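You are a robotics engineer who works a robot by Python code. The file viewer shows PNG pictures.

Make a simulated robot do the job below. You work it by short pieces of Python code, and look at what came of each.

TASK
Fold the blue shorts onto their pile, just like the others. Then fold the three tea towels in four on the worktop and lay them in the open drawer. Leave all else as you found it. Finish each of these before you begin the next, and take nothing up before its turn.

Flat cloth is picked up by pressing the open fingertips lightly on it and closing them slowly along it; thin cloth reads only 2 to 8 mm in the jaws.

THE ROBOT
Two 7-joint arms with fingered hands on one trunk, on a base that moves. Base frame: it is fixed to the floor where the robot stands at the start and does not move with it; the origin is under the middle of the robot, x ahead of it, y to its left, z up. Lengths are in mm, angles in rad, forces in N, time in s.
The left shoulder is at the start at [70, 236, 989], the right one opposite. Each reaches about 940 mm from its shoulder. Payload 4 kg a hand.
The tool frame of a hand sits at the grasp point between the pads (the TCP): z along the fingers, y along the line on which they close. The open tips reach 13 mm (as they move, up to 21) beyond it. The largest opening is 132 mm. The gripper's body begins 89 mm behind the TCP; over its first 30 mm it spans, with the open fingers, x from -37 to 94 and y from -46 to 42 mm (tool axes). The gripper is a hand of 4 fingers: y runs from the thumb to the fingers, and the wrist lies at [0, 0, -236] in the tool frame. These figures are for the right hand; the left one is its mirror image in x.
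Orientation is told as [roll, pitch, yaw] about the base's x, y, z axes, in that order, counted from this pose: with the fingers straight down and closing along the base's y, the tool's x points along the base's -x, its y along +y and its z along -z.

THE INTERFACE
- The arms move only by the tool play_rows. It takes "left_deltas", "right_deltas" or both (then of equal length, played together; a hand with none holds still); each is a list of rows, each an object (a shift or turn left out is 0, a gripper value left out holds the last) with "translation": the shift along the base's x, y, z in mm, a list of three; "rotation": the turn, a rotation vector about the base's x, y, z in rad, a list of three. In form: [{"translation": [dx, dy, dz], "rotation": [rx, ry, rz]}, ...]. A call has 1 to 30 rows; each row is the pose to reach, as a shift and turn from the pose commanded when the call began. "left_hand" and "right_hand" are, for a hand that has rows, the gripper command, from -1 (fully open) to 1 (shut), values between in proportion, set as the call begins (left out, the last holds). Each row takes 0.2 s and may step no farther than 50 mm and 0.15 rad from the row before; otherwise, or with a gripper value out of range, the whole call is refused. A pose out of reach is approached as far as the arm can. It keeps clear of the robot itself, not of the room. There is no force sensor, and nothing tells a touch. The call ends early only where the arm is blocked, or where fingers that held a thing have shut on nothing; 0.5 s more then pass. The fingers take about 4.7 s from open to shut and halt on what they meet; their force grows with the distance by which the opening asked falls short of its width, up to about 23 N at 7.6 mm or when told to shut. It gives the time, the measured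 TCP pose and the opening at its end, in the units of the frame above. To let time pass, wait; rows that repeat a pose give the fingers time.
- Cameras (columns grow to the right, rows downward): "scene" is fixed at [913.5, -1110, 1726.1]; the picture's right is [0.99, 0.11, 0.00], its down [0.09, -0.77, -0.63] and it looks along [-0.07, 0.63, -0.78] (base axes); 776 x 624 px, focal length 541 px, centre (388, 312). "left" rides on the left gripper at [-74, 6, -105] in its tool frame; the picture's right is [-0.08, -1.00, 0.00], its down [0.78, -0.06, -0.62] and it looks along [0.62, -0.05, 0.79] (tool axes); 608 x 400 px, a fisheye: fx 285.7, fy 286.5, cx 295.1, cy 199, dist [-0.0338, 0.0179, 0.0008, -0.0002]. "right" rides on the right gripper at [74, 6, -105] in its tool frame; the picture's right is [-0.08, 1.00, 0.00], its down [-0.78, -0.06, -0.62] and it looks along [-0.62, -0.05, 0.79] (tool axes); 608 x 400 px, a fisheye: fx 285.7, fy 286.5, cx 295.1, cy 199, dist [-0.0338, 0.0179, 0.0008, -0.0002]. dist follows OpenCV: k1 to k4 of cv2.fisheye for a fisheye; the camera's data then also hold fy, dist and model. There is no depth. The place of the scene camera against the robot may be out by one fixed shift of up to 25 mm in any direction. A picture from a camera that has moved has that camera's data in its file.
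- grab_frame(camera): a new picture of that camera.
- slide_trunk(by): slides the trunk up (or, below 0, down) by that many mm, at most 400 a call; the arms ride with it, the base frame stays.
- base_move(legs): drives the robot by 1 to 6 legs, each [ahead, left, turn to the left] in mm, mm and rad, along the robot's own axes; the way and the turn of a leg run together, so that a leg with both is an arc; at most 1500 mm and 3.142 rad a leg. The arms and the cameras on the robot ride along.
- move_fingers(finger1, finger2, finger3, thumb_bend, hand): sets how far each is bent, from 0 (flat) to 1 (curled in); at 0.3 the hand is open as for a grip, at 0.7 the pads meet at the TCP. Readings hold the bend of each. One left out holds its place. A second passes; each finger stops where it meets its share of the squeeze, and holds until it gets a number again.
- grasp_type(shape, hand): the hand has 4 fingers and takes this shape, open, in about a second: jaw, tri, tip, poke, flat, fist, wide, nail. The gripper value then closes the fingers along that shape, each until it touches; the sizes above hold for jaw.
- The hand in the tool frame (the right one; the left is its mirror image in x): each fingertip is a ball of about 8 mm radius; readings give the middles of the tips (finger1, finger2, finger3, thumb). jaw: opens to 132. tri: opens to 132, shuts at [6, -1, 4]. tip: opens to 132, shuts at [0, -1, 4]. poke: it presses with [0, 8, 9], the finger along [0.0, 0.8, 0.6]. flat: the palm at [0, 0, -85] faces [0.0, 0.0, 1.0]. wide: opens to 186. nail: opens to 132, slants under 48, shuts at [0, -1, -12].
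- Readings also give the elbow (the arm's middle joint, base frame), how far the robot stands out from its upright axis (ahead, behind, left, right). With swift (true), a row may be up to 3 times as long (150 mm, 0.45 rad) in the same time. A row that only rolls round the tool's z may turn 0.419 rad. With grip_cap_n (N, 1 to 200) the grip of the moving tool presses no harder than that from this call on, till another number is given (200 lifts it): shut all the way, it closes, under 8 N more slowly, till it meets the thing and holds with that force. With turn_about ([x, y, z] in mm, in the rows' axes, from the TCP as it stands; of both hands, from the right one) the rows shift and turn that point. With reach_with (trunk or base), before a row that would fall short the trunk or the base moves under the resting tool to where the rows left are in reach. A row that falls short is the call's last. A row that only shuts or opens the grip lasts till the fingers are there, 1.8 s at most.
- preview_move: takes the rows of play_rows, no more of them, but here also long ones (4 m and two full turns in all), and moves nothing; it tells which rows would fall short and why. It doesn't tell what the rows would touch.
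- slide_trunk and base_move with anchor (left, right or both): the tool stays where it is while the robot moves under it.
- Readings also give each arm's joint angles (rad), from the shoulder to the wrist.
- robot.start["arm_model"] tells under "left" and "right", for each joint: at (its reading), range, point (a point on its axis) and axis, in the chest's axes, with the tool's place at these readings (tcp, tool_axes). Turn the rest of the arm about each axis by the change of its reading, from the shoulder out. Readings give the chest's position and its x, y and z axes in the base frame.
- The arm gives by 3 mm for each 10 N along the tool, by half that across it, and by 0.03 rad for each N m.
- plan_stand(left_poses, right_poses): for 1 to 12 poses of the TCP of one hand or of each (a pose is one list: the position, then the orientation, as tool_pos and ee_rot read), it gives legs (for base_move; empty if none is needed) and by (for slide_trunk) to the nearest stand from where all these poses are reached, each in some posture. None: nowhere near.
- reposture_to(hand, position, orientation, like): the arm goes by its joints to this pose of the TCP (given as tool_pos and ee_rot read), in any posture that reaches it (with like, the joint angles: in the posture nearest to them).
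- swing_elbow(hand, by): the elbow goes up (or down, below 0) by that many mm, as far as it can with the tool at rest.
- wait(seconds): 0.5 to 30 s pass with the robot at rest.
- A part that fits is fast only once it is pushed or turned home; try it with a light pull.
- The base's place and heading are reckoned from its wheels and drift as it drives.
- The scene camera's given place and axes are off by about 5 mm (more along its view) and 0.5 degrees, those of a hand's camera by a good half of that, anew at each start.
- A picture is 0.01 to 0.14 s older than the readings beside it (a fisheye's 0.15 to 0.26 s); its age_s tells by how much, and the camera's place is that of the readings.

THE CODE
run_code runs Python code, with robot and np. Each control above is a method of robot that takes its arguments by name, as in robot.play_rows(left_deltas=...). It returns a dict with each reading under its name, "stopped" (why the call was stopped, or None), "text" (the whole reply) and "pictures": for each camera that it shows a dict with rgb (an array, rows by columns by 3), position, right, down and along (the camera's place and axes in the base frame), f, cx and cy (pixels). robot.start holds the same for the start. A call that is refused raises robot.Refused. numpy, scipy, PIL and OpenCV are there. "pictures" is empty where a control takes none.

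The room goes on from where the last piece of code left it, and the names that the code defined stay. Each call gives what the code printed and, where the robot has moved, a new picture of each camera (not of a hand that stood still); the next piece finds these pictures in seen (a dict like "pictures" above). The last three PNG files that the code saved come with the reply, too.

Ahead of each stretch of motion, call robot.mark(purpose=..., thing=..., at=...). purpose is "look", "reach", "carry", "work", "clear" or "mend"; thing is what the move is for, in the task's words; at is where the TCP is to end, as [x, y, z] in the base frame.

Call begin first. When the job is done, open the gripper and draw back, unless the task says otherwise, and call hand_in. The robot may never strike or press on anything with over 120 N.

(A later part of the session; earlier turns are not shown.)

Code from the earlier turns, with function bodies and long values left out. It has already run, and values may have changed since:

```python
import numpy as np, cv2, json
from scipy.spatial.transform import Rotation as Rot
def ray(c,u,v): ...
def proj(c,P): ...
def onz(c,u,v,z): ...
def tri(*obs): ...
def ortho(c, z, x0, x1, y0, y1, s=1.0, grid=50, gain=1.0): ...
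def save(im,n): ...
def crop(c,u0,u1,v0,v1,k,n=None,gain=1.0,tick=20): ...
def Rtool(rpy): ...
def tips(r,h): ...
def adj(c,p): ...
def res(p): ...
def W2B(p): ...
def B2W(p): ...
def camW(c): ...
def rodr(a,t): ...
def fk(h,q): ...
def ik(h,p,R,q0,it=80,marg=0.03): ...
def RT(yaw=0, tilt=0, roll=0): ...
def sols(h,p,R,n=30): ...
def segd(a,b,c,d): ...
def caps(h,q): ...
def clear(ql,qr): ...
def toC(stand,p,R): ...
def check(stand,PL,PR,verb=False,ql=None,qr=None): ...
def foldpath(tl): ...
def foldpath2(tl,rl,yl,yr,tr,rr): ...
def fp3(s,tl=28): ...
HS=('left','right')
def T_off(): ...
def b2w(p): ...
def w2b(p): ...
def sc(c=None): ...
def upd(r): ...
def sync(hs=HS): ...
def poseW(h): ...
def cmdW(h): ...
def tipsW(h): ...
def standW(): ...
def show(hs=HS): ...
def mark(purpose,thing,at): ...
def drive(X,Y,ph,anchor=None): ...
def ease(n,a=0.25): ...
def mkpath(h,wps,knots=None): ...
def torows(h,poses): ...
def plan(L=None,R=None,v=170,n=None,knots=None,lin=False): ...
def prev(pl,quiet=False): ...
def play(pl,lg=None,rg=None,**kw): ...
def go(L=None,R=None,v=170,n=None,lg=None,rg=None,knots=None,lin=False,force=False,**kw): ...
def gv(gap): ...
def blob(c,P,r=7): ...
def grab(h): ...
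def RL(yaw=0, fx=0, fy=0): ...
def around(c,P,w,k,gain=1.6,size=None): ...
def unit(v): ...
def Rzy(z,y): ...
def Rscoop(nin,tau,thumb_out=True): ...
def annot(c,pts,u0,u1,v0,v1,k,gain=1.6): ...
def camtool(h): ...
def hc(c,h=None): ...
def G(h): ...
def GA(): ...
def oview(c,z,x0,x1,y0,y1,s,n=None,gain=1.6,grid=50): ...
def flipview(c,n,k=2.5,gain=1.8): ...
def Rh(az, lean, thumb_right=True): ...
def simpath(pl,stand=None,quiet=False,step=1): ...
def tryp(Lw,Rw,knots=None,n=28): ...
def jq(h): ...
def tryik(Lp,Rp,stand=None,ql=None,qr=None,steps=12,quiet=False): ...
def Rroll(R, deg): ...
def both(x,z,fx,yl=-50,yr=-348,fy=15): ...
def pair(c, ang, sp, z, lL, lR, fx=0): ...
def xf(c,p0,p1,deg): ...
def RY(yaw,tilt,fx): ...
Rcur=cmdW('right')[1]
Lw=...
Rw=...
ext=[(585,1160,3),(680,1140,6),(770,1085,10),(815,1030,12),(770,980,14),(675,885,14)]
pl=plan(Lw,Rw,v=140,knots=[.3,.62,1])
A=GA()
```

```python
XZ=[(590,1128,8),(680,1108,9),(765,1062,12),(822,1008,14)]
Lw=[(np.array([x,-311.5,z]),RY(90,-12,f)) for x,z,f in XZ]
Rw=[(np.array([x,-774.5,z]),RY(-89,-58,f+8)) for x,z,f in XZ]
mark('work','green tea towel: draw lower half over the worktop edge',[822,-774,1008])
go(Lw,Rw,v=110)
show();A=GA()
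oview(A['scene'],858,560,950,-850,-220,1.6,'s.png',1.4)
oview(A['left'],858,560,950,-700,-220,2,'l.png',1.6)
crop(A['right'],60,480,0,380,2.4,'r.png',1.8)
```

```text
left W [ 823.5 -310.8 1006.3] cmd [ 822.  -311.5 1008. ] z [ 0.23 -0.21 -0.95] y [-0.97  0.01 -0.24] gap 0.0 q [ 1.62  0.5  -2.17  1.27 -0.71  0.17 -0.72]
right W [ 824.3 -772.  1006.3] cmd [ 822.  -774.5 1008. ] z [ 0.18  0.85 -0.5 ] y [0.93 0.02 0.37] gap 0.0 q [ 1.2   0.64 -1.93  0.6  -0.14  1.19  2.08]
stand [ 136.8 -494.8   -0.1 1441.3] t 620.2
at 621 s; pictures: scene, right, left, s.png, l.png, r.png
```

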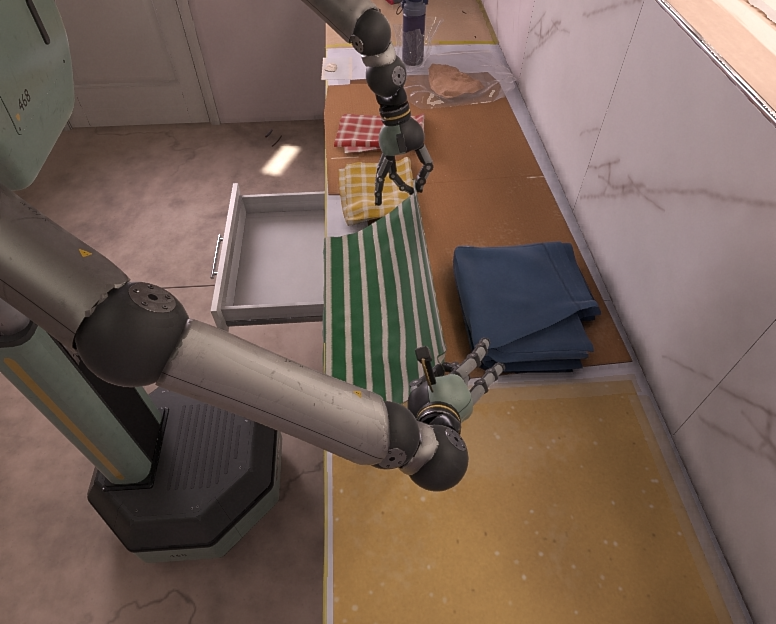

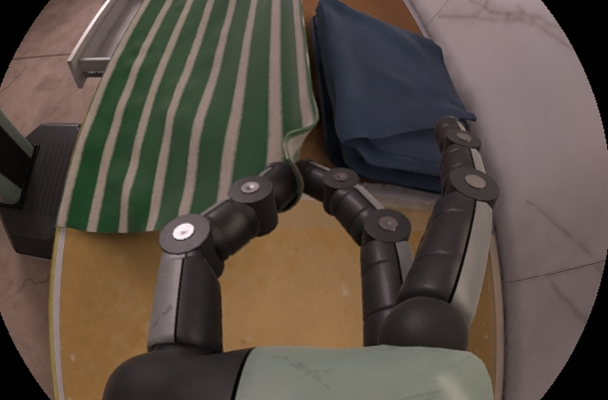

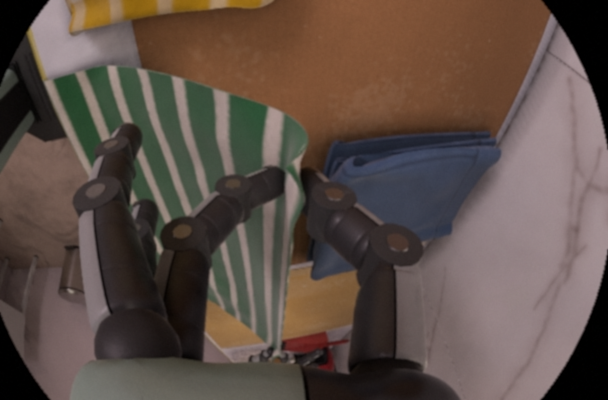

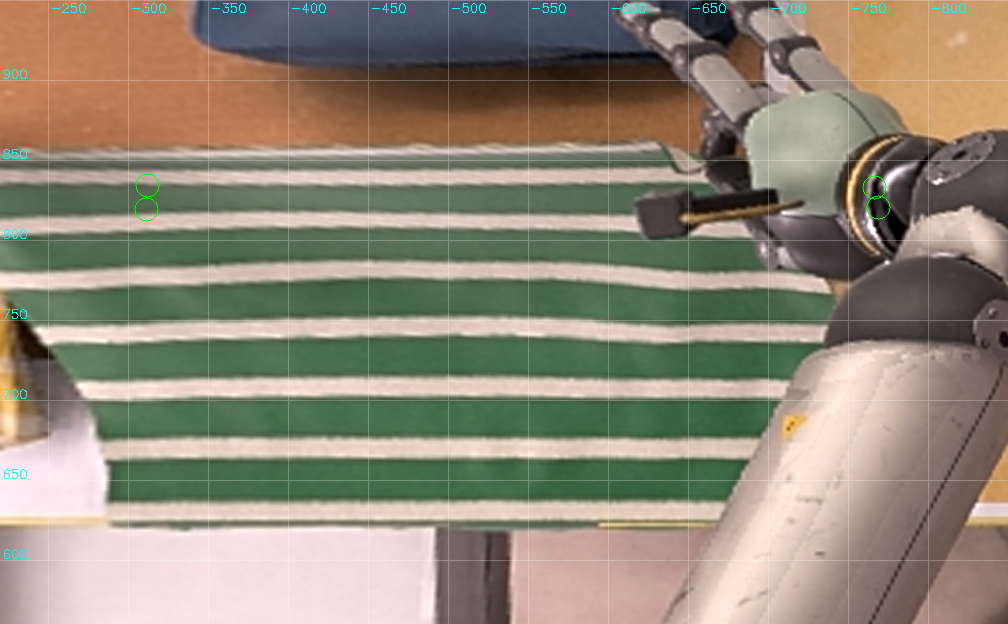

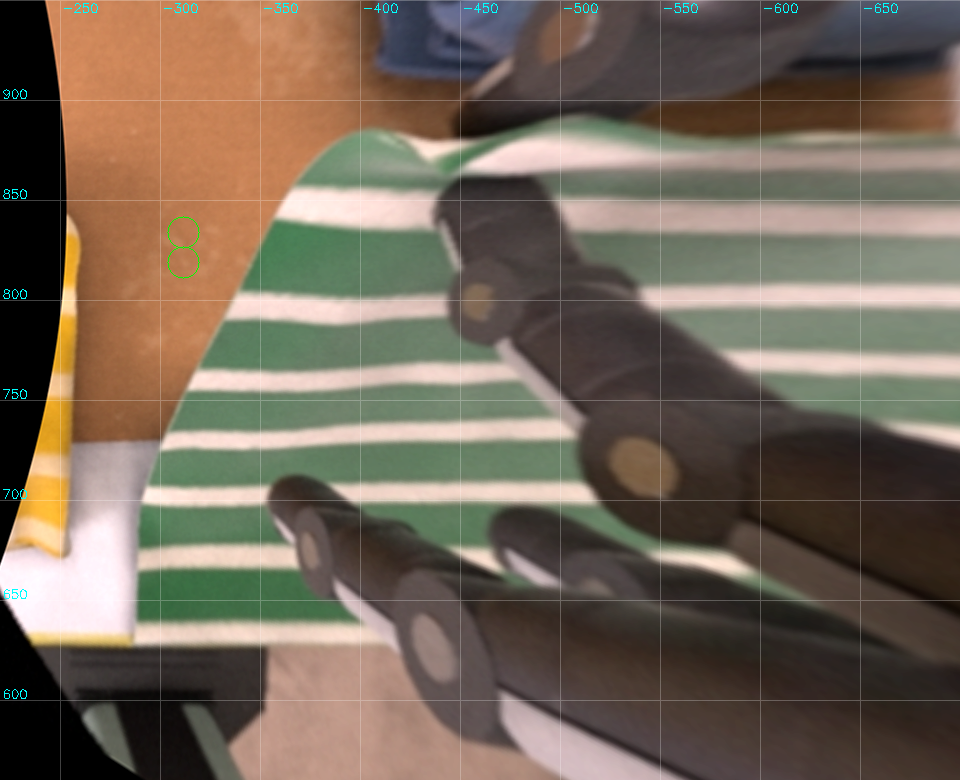

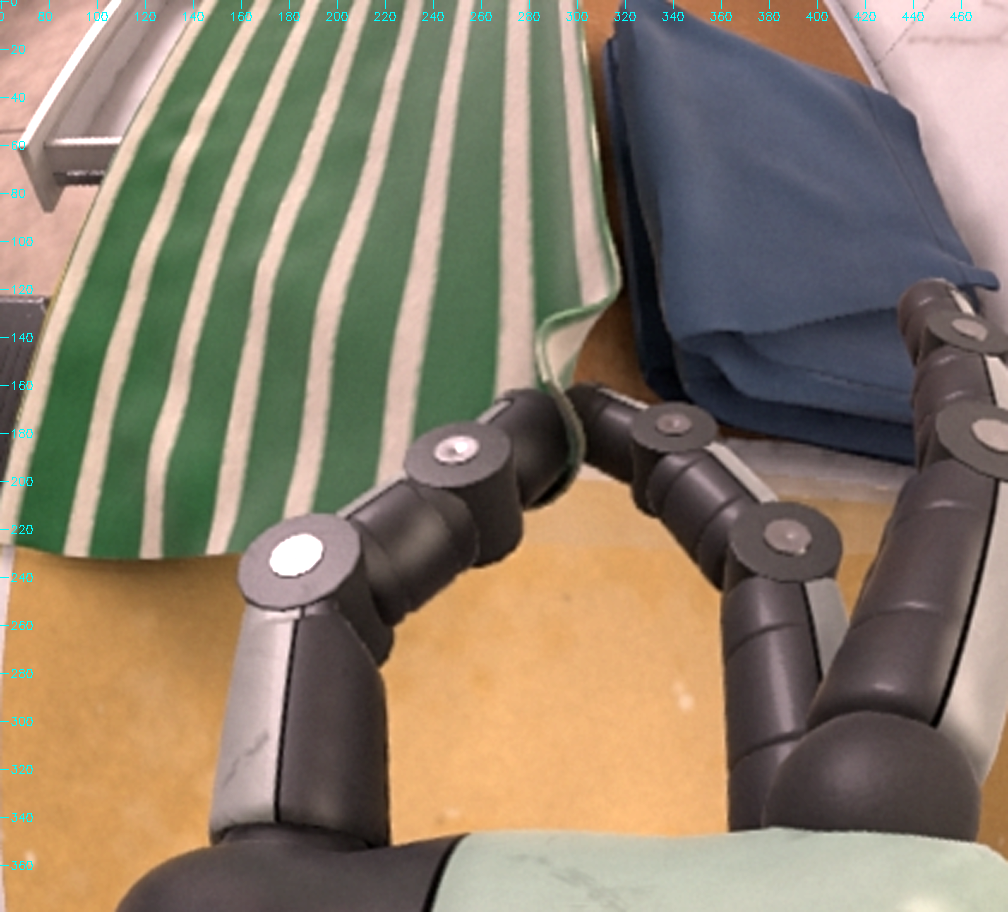

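```python
s=standW();drive(s[0]+50,s[1],s[2])
show();A=GA()
oview(A['scene'],858,560,950,-850,-220,1.6,'s.png',1.4)
oview(A['left'],858,560,950,-700,-220,2,'l.png',1.6)
oview(A['right'],858,560,950,-880,-500,2,'r.png',1.6)
```

```text
left W [ 875.3 -310.2 1005.2] cmd [ 875.3 -310.2 1005.2] z [ 0.23 -0.21 -0.95] y [-0.97  0.   -0.24] gap 0.0 q [ 1.62  0.5  -2.17  1.27 -0.71  0.16 -0.72]
right W [ 877.  -770.9 1004.6] cmd [ 877.  -770.9 1004.6] z [ 0.18  0.85 -0.5 ] y [0.93 0.02 0.37] gap 0.0 q [ 1.2   0.64 -1.93  0.6  -0.14  1.18  2.08]
stand [ 187.5 -497.1   -0.1 1441.1] t 622.7
at 624 s; pictures: scene, right, left, s.png, l.png, r.png
```

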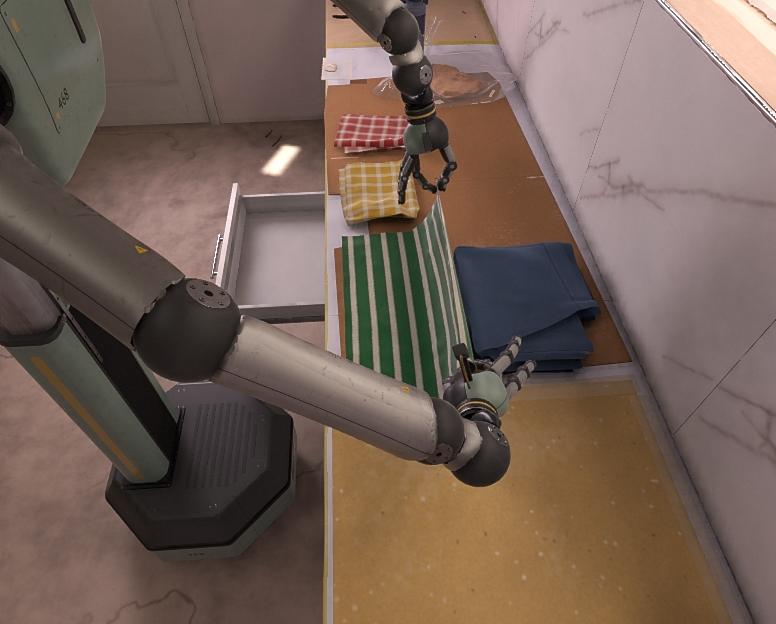

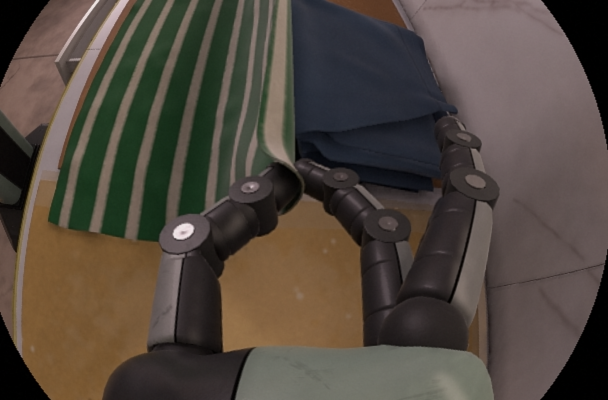

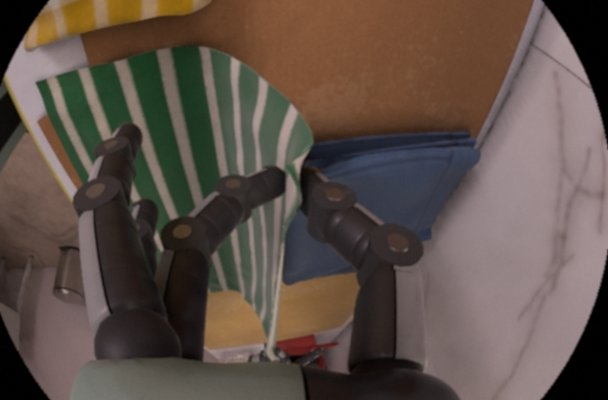

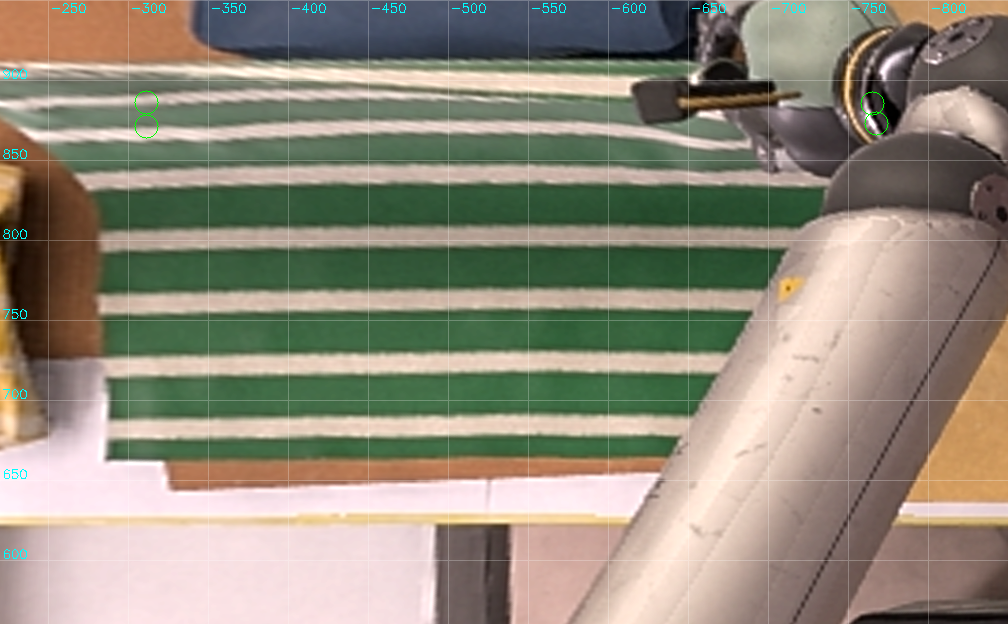

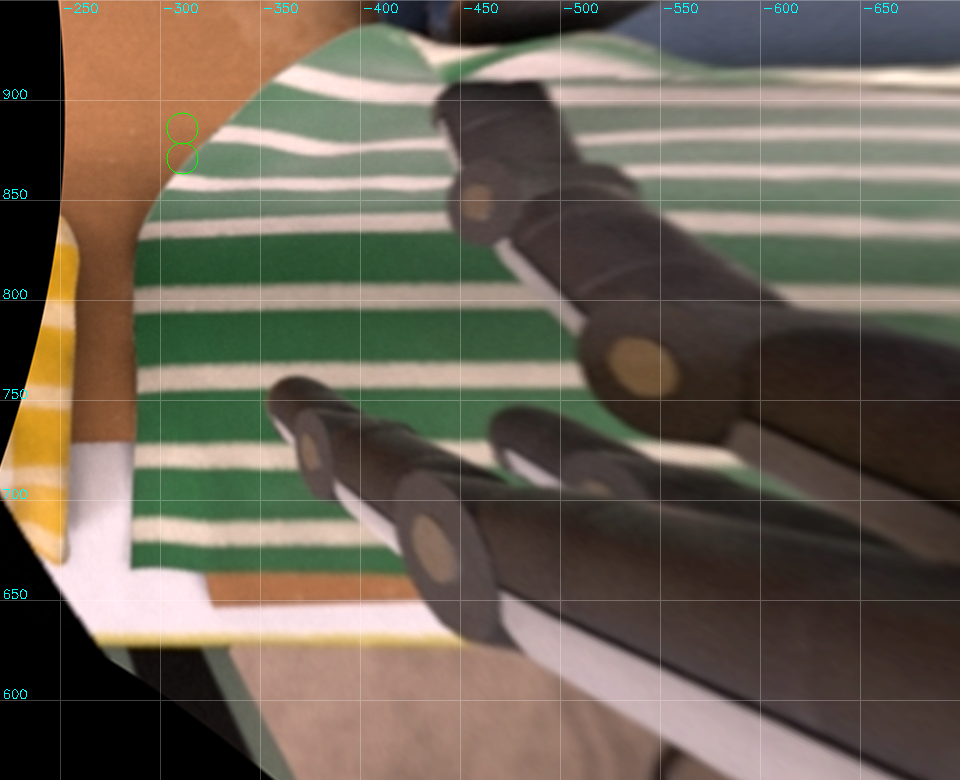

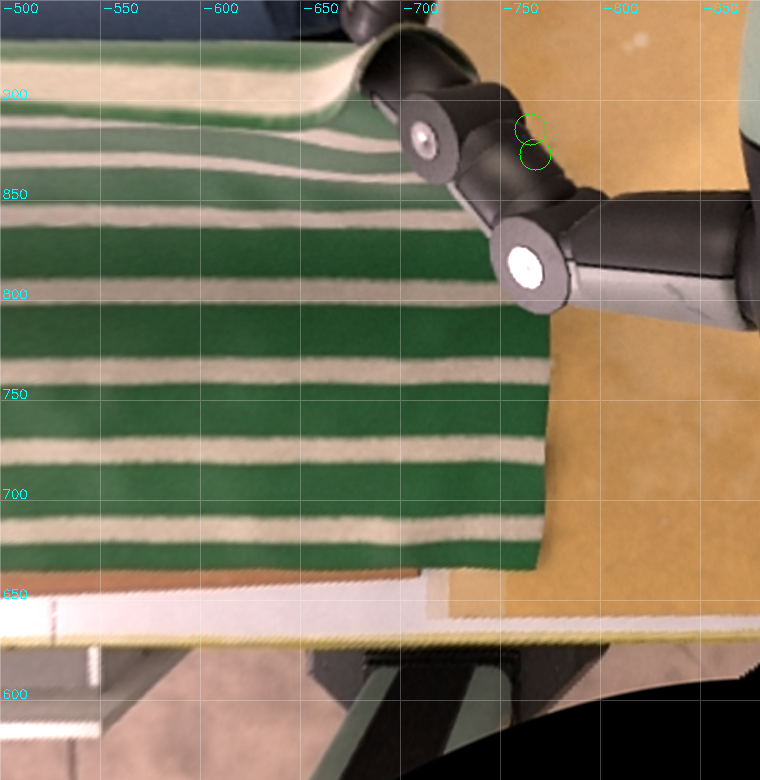

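```python
XZ=[(835,990,18,-307),(765,957,18,-303),(712,915,13,-301),(684,883,8,-300)]
Lw=[(np.array([x,y,z]),RY(90,-12,f)) for x,z,f,y in XZ]
Rw=[(np.array([x-1,y-460,z]),RY(-89,-56,24)) for x,z,f,y in XZ]
mark('work','green tea towel: first fold',[683,-760,883])
go(Lw,Rw,v=100)
show();A=GA()
for h in HS: print(h,np.round(tipsW(h),0))
oview(A['scene'],862,560,950,-850,-220,1.6,'s.png',1.4)
crop(A['left'],150,520,40,400,2.6,'l.png',1.7)
crop(A['right'],130,500,0,330,2.6,'r.png',1.8)
```

```text
left W [ 681.9 -300.   884.5] cmd [ 684. -300.  883.] z [ 0.13 -0.21 -0.97] y [-0.99  0.   -0.14] gap 0.0 q [ 1.36  0.74 -2.12  1.69 -0.64 -0.2  -0.74]
right W [ 679.5 -759.   885.7] cmd [ 683. -760.  883.] z [ 0.21  0.83 -0.52] y [0.91 0.02 0.41] gap 0.0 q [ 0.93  0.98 -1.95  1.25  0.06  0.76  1.88]
stand [ 187.2 -497.    -0.1 1441.4] t 627.2
left [[ 605. -278.  865.]
 [ 677. -301.  878.]
 [ 604. -323.  876.]
 [ 692. -301.  881.]]
right [[ 743. -741.  933.]
 [ 688. -754.  885.]
 [ 767. -770.  903.]
 [ 675. -756.  882.]]
at 627 s; pictures: scene, right, left, s.png, l.png, r.png
```

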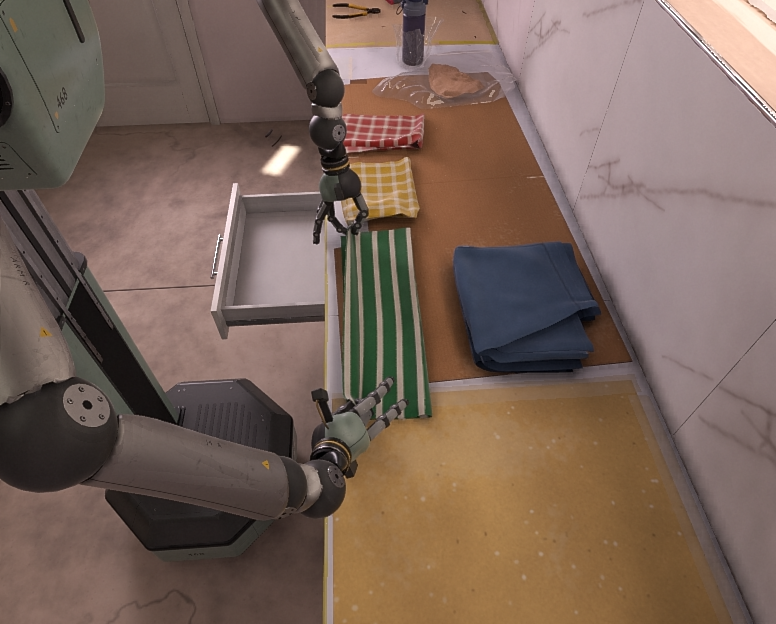

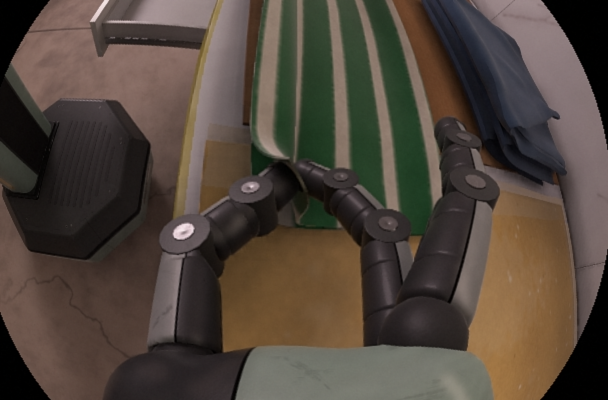

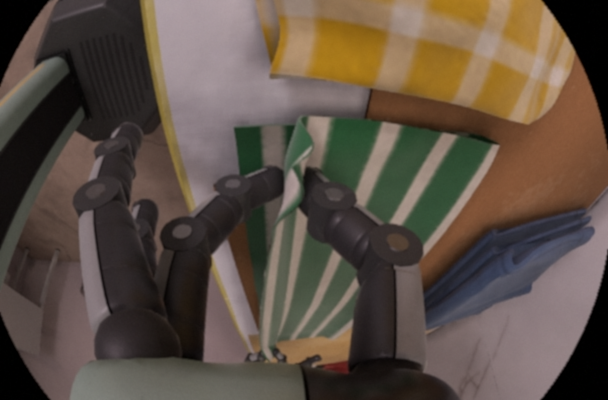

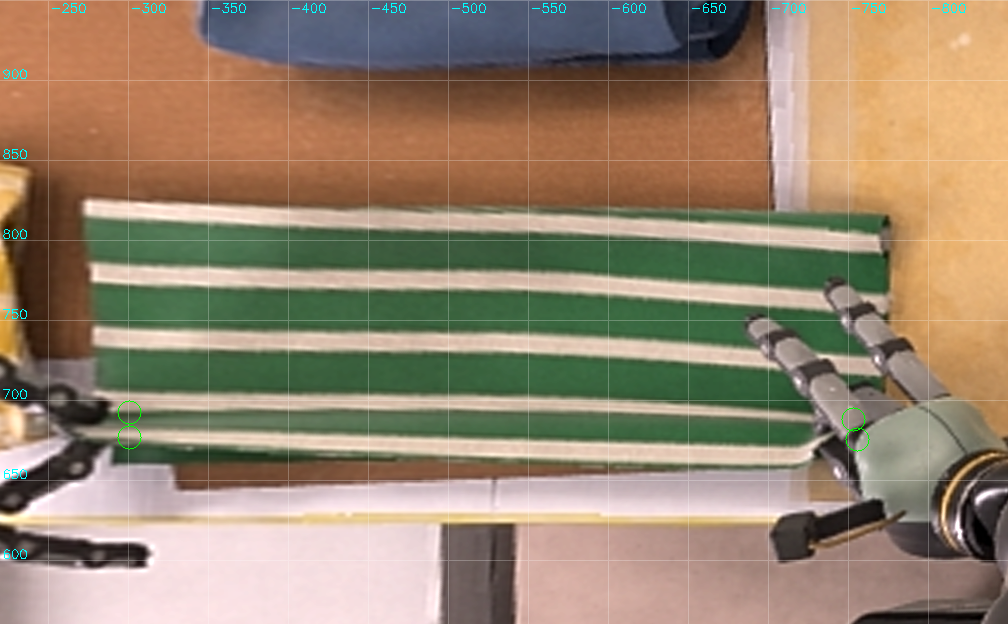

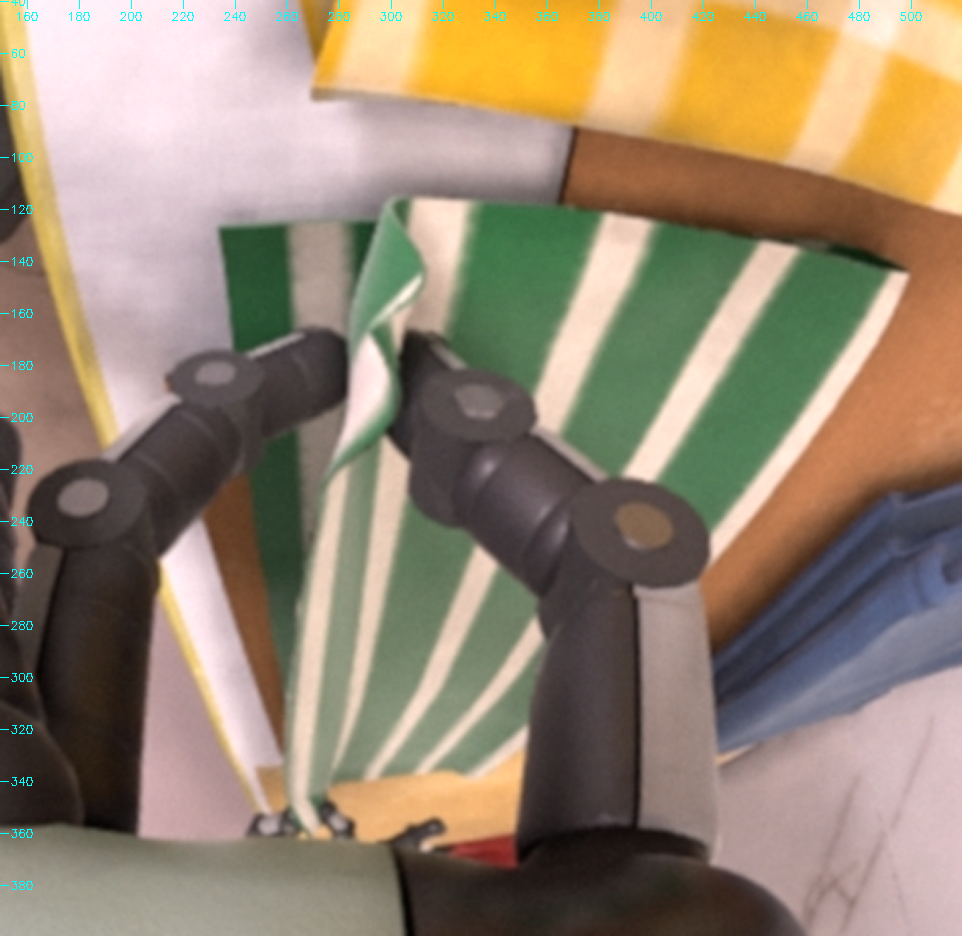

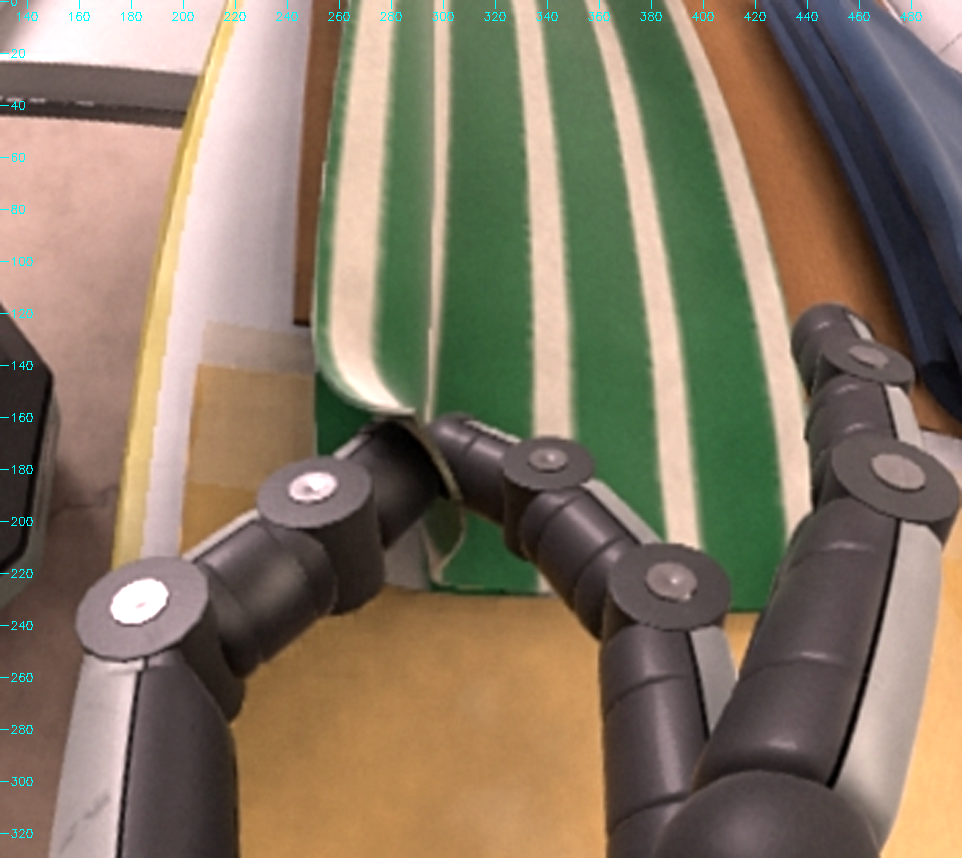

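```python
Lw=[(np.array([735,-301,935.]),RY(90,-12,12)),(np.array([760,-302,935.]),RY(90,-12,12)),(np.array([715,-301,903.]),RY(90,-12,9)),(np.array([692,-300,882.]),RY(90,-12,4))]
Rw=[(np.array([750,-761,960.]),RY(-89,-56,24)),(np.array([800,-760,955.]),RY(-89,-56,24)),(np.array([745,-760,915.]),RY(-89,-56,24)),(np.array([706,-760,881.]),RY(-89,-56,24))]
mark('mend','green tea towel: even the first fold',[706,-760,881])
go(Lw,Rw,v=110,knots=[.32,.5,.78,1])
show();A=GA()
for h in HS: print(h,np.round(tipsW(h),0))
oview(A['scene'],862,560,950,-850,-220,1.6,'s.png',1.4)
crop(A['left'],150,520,40,400,2.6,'l.png',1.7)
crop(A['right'],130,500,0,330,2.6,'r.png',1.8)
```

```text
left W [ 690.1 -300.7  883.5] cmd [ 692. -300.  882.] z [ 0.07 -0.21 -0.98] y [-1.   -0.   -0.07] gap 0.0 q [ 1.36  0.7  -2.1   1.6  -0.69 -0.1  -0.72]
right W [ 702.8 -759.1  883.4] cmd [ 706. -760.  881.] z [ 0.22  0.83 -0.51] y [0.91 0.02 0.41] gap 0.0 q [ 0.92  0.94 -1.88  1.16  0.02  0.8   1.87]
stand [ 187.2 -497.    -0.1 1441.8] t 631.1
left [[ 612. -280.  869.]
 [ 683. -302.  876.]
 [ 612. -324.  880.]
 [ 700. -302.  880.]]
right [[ 766. -742.  931.]
 [ 711. -754.  882.]
 [ 790. -770.  902.]
 [ 699. -756.  880.]]
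at 631 s; pictures: scene, right, left, s.png, l.png, r.png
```

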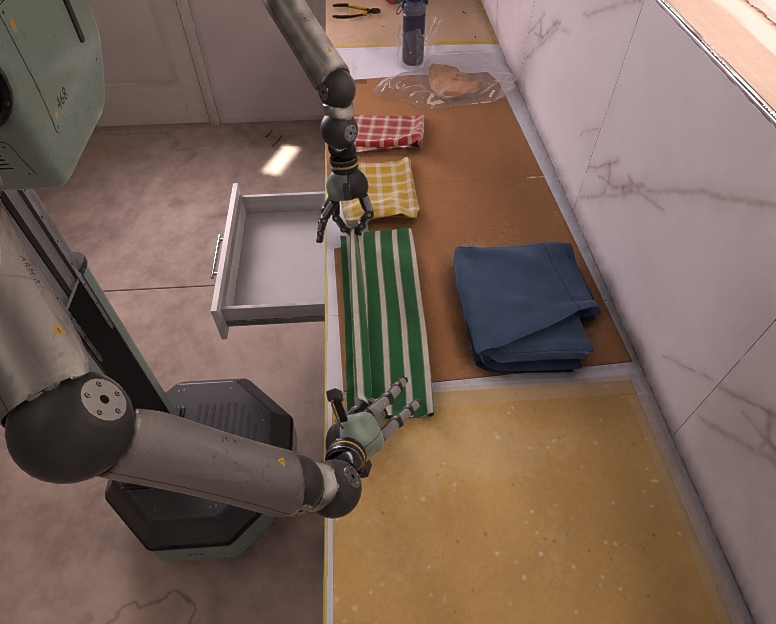

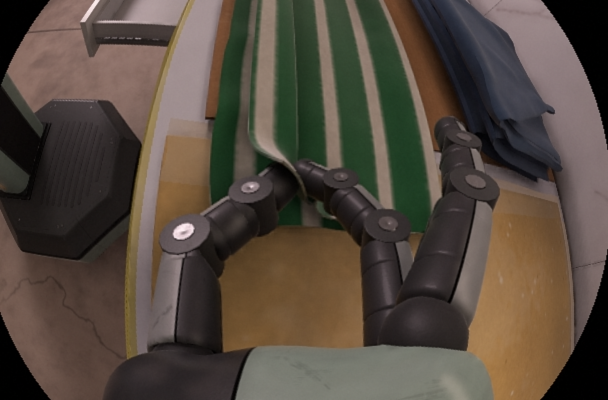

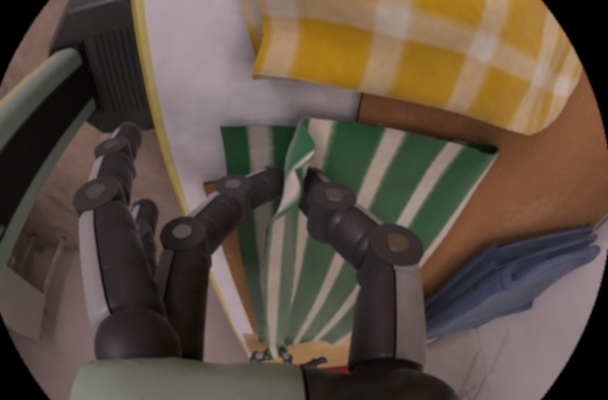

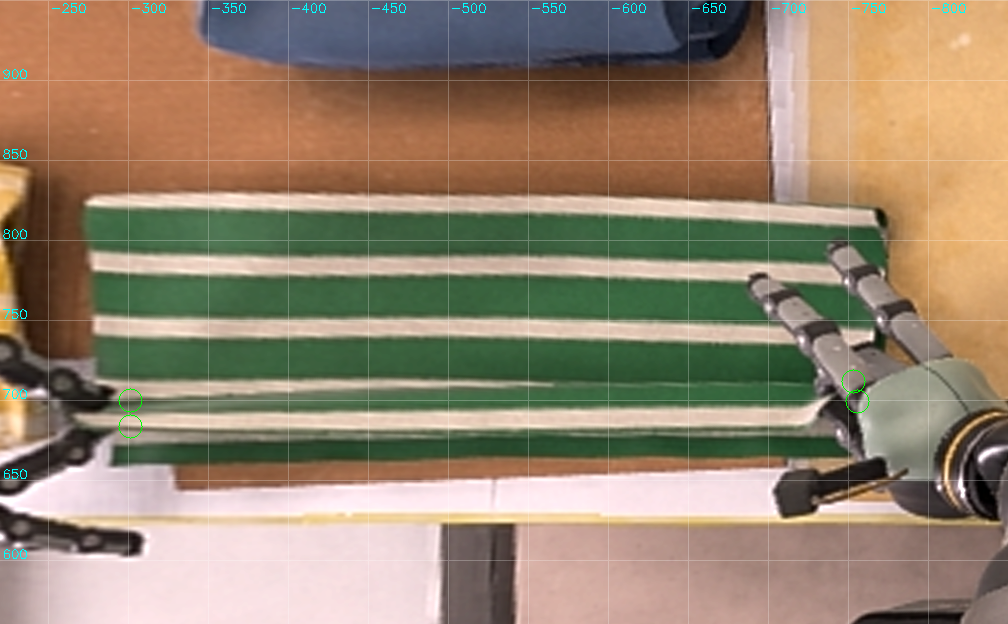

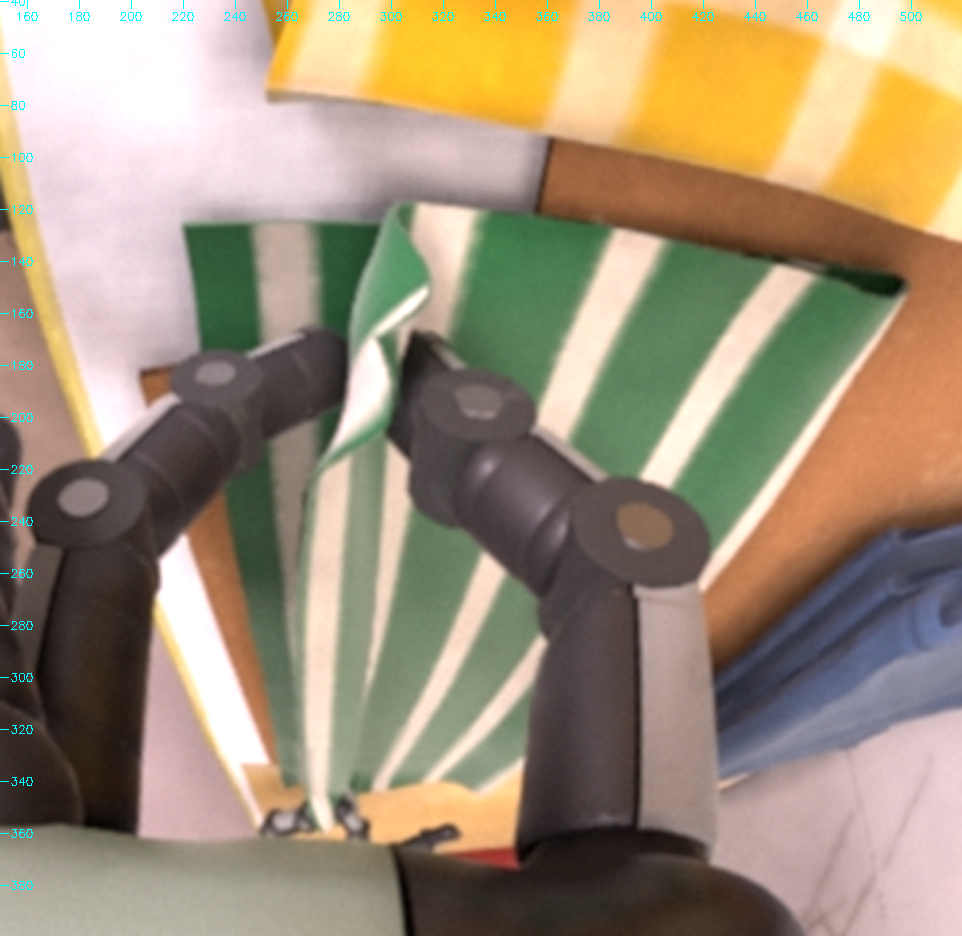

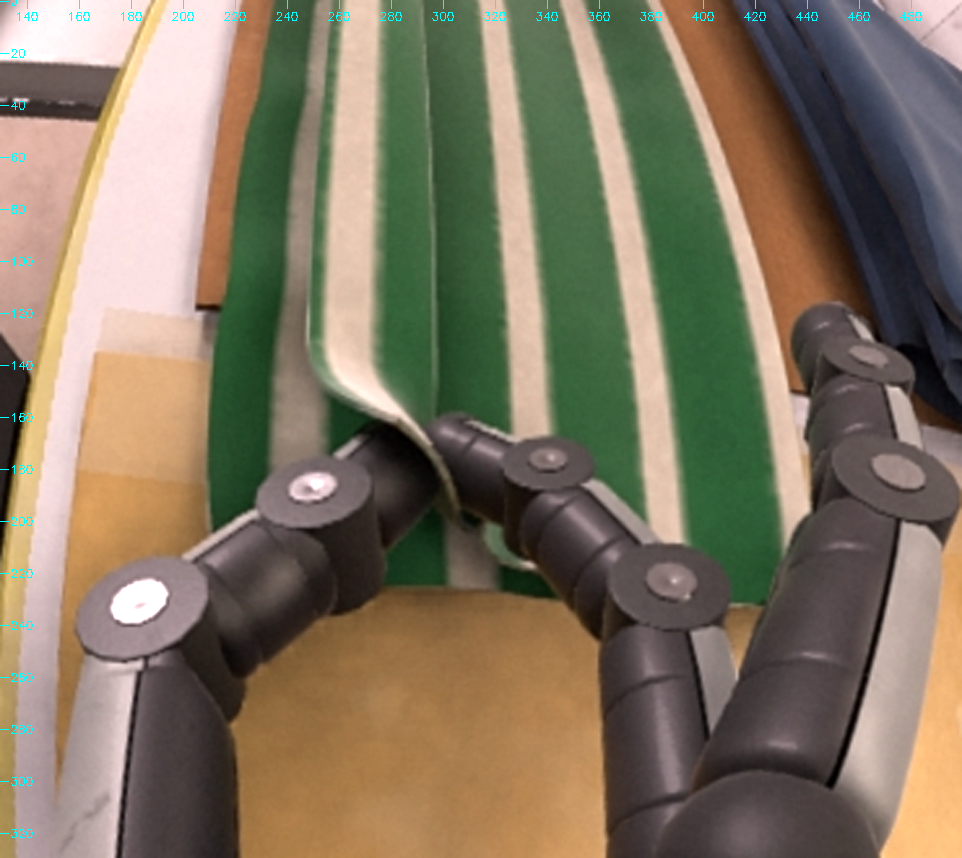

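```python
mark('clear','green tea towel',[665,-775,900])
go([(np.array([680,-300,881.]),RY(90,-12,6))],[(np.array([682,-760,880.]),RY(-89,-56,24))],n=3)
go([(np.array([670,-299,882.]),RY(90,-12,8))],[(np.array([670,-762,881.]),RY(-89,-56,24))],n=5,lg=gv(26),rg=gv(26))
Lw=[(np.array([655,-294,912.]),RY(90,-12,10)),(np.array([650,-340,965.]),RL(120,14,-10)),(np.array([675,-470,950.]),RL(170,22,-2))]
Rw=[(np.array([658,-790,905.]),RY(-89,-54,24)),(np.array([720,-760,985.]),RL(20,10,25)),(np.array([790,-620,975.]),RL(140,2,8))]
print(tryp(Lw+[(np.array([690,-528,868.]),RL(180,22,0))],Rw+[(np.array([810,-528,868.]),RL(180,0,0))],knots=[.12,.4,.75,1]))
tryik(Lw+[(np.array([690,-528,868.]),RL(180,22,0))],Rw+[(np.array([810,-528,868.]),RL(180,0,0))])
go(Lw[:1],Rw[:1],n=4)
show();A=GA()
oview(A['scene'],862,560,950,-850,-220,1.6,'s.png',1.4)
crop(A['left'],150,520,40,400,2.6,'l.png',1.7)
crop(A['right'],130,500,0,330,2.6,'r.png',1.8)
```

```text
n 52 right hand would fall short: row 19, 20, 21, 22, 23, 24 (row 19: joint 5, 7 at its end (1 is at the shoulder); short by 5.0 mm and 1.257 rad; another posture of the arm reaches the last pose; with reach_with the robot looks for a place from which the rows are in reach)
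False
[np.float64(0.0), np.float64(0.0)] clr 341 [ 1.39  0.84 -2.12  1.84 -0.65 -0.29 -0.72] [ 0.98  1.09 -1.97  1.34  0.02  0.74  1.84]
[np.float64(0.0), np.float64(0.0)] clr 341 [ 1.4   0.79 -1.98  2.01 -0.85 -0.47  0.03] [ 1.77  0.9  -2.49  1.72 -0.36  0.2   0.5 ]
[np.float64(0.1), np.float64(0.0)] clr 130 [ 1.24  0.32 -1.81  1.76 -1.18 -0.74  1.2 ] [ 1.75  0.2  -2.54  1.36 -0.52  0.35 -1.16]
[np.float64(0.0), np.float64(0.2)] clr -5 [ 1.09  0.1  -1.84  1.37 -1.   -0.76  1.16] [ 1.26 -0.26 -2.54  0.44 -0.81  0.57 -2.05]
left W [ 653.2 -293.8  914.3] cmd [ 655. -294.  912.] z [ 0.17 -0.21 -0.96] y [-0.99 -0.   -0.17] gap 27.0 q [ 1.39  0.86 -2.11  1.87 -0.66 -0.3  -0.72]
right W [ 654.9 -789.7  907.2] cmd [ 658. -790.  905.] z [ 0.22  0.81 -0.54] y [0.91 0.02 0.41] gap 27.0 q [ 0.98  1.12 -1.96  1.38  0.    0.73  1.82]
stand [ 187.2 -497.    -0.1 1441.2] t 635.8
at 636 s; pictures: scene, right, left, s.png, l.png, r.png
```

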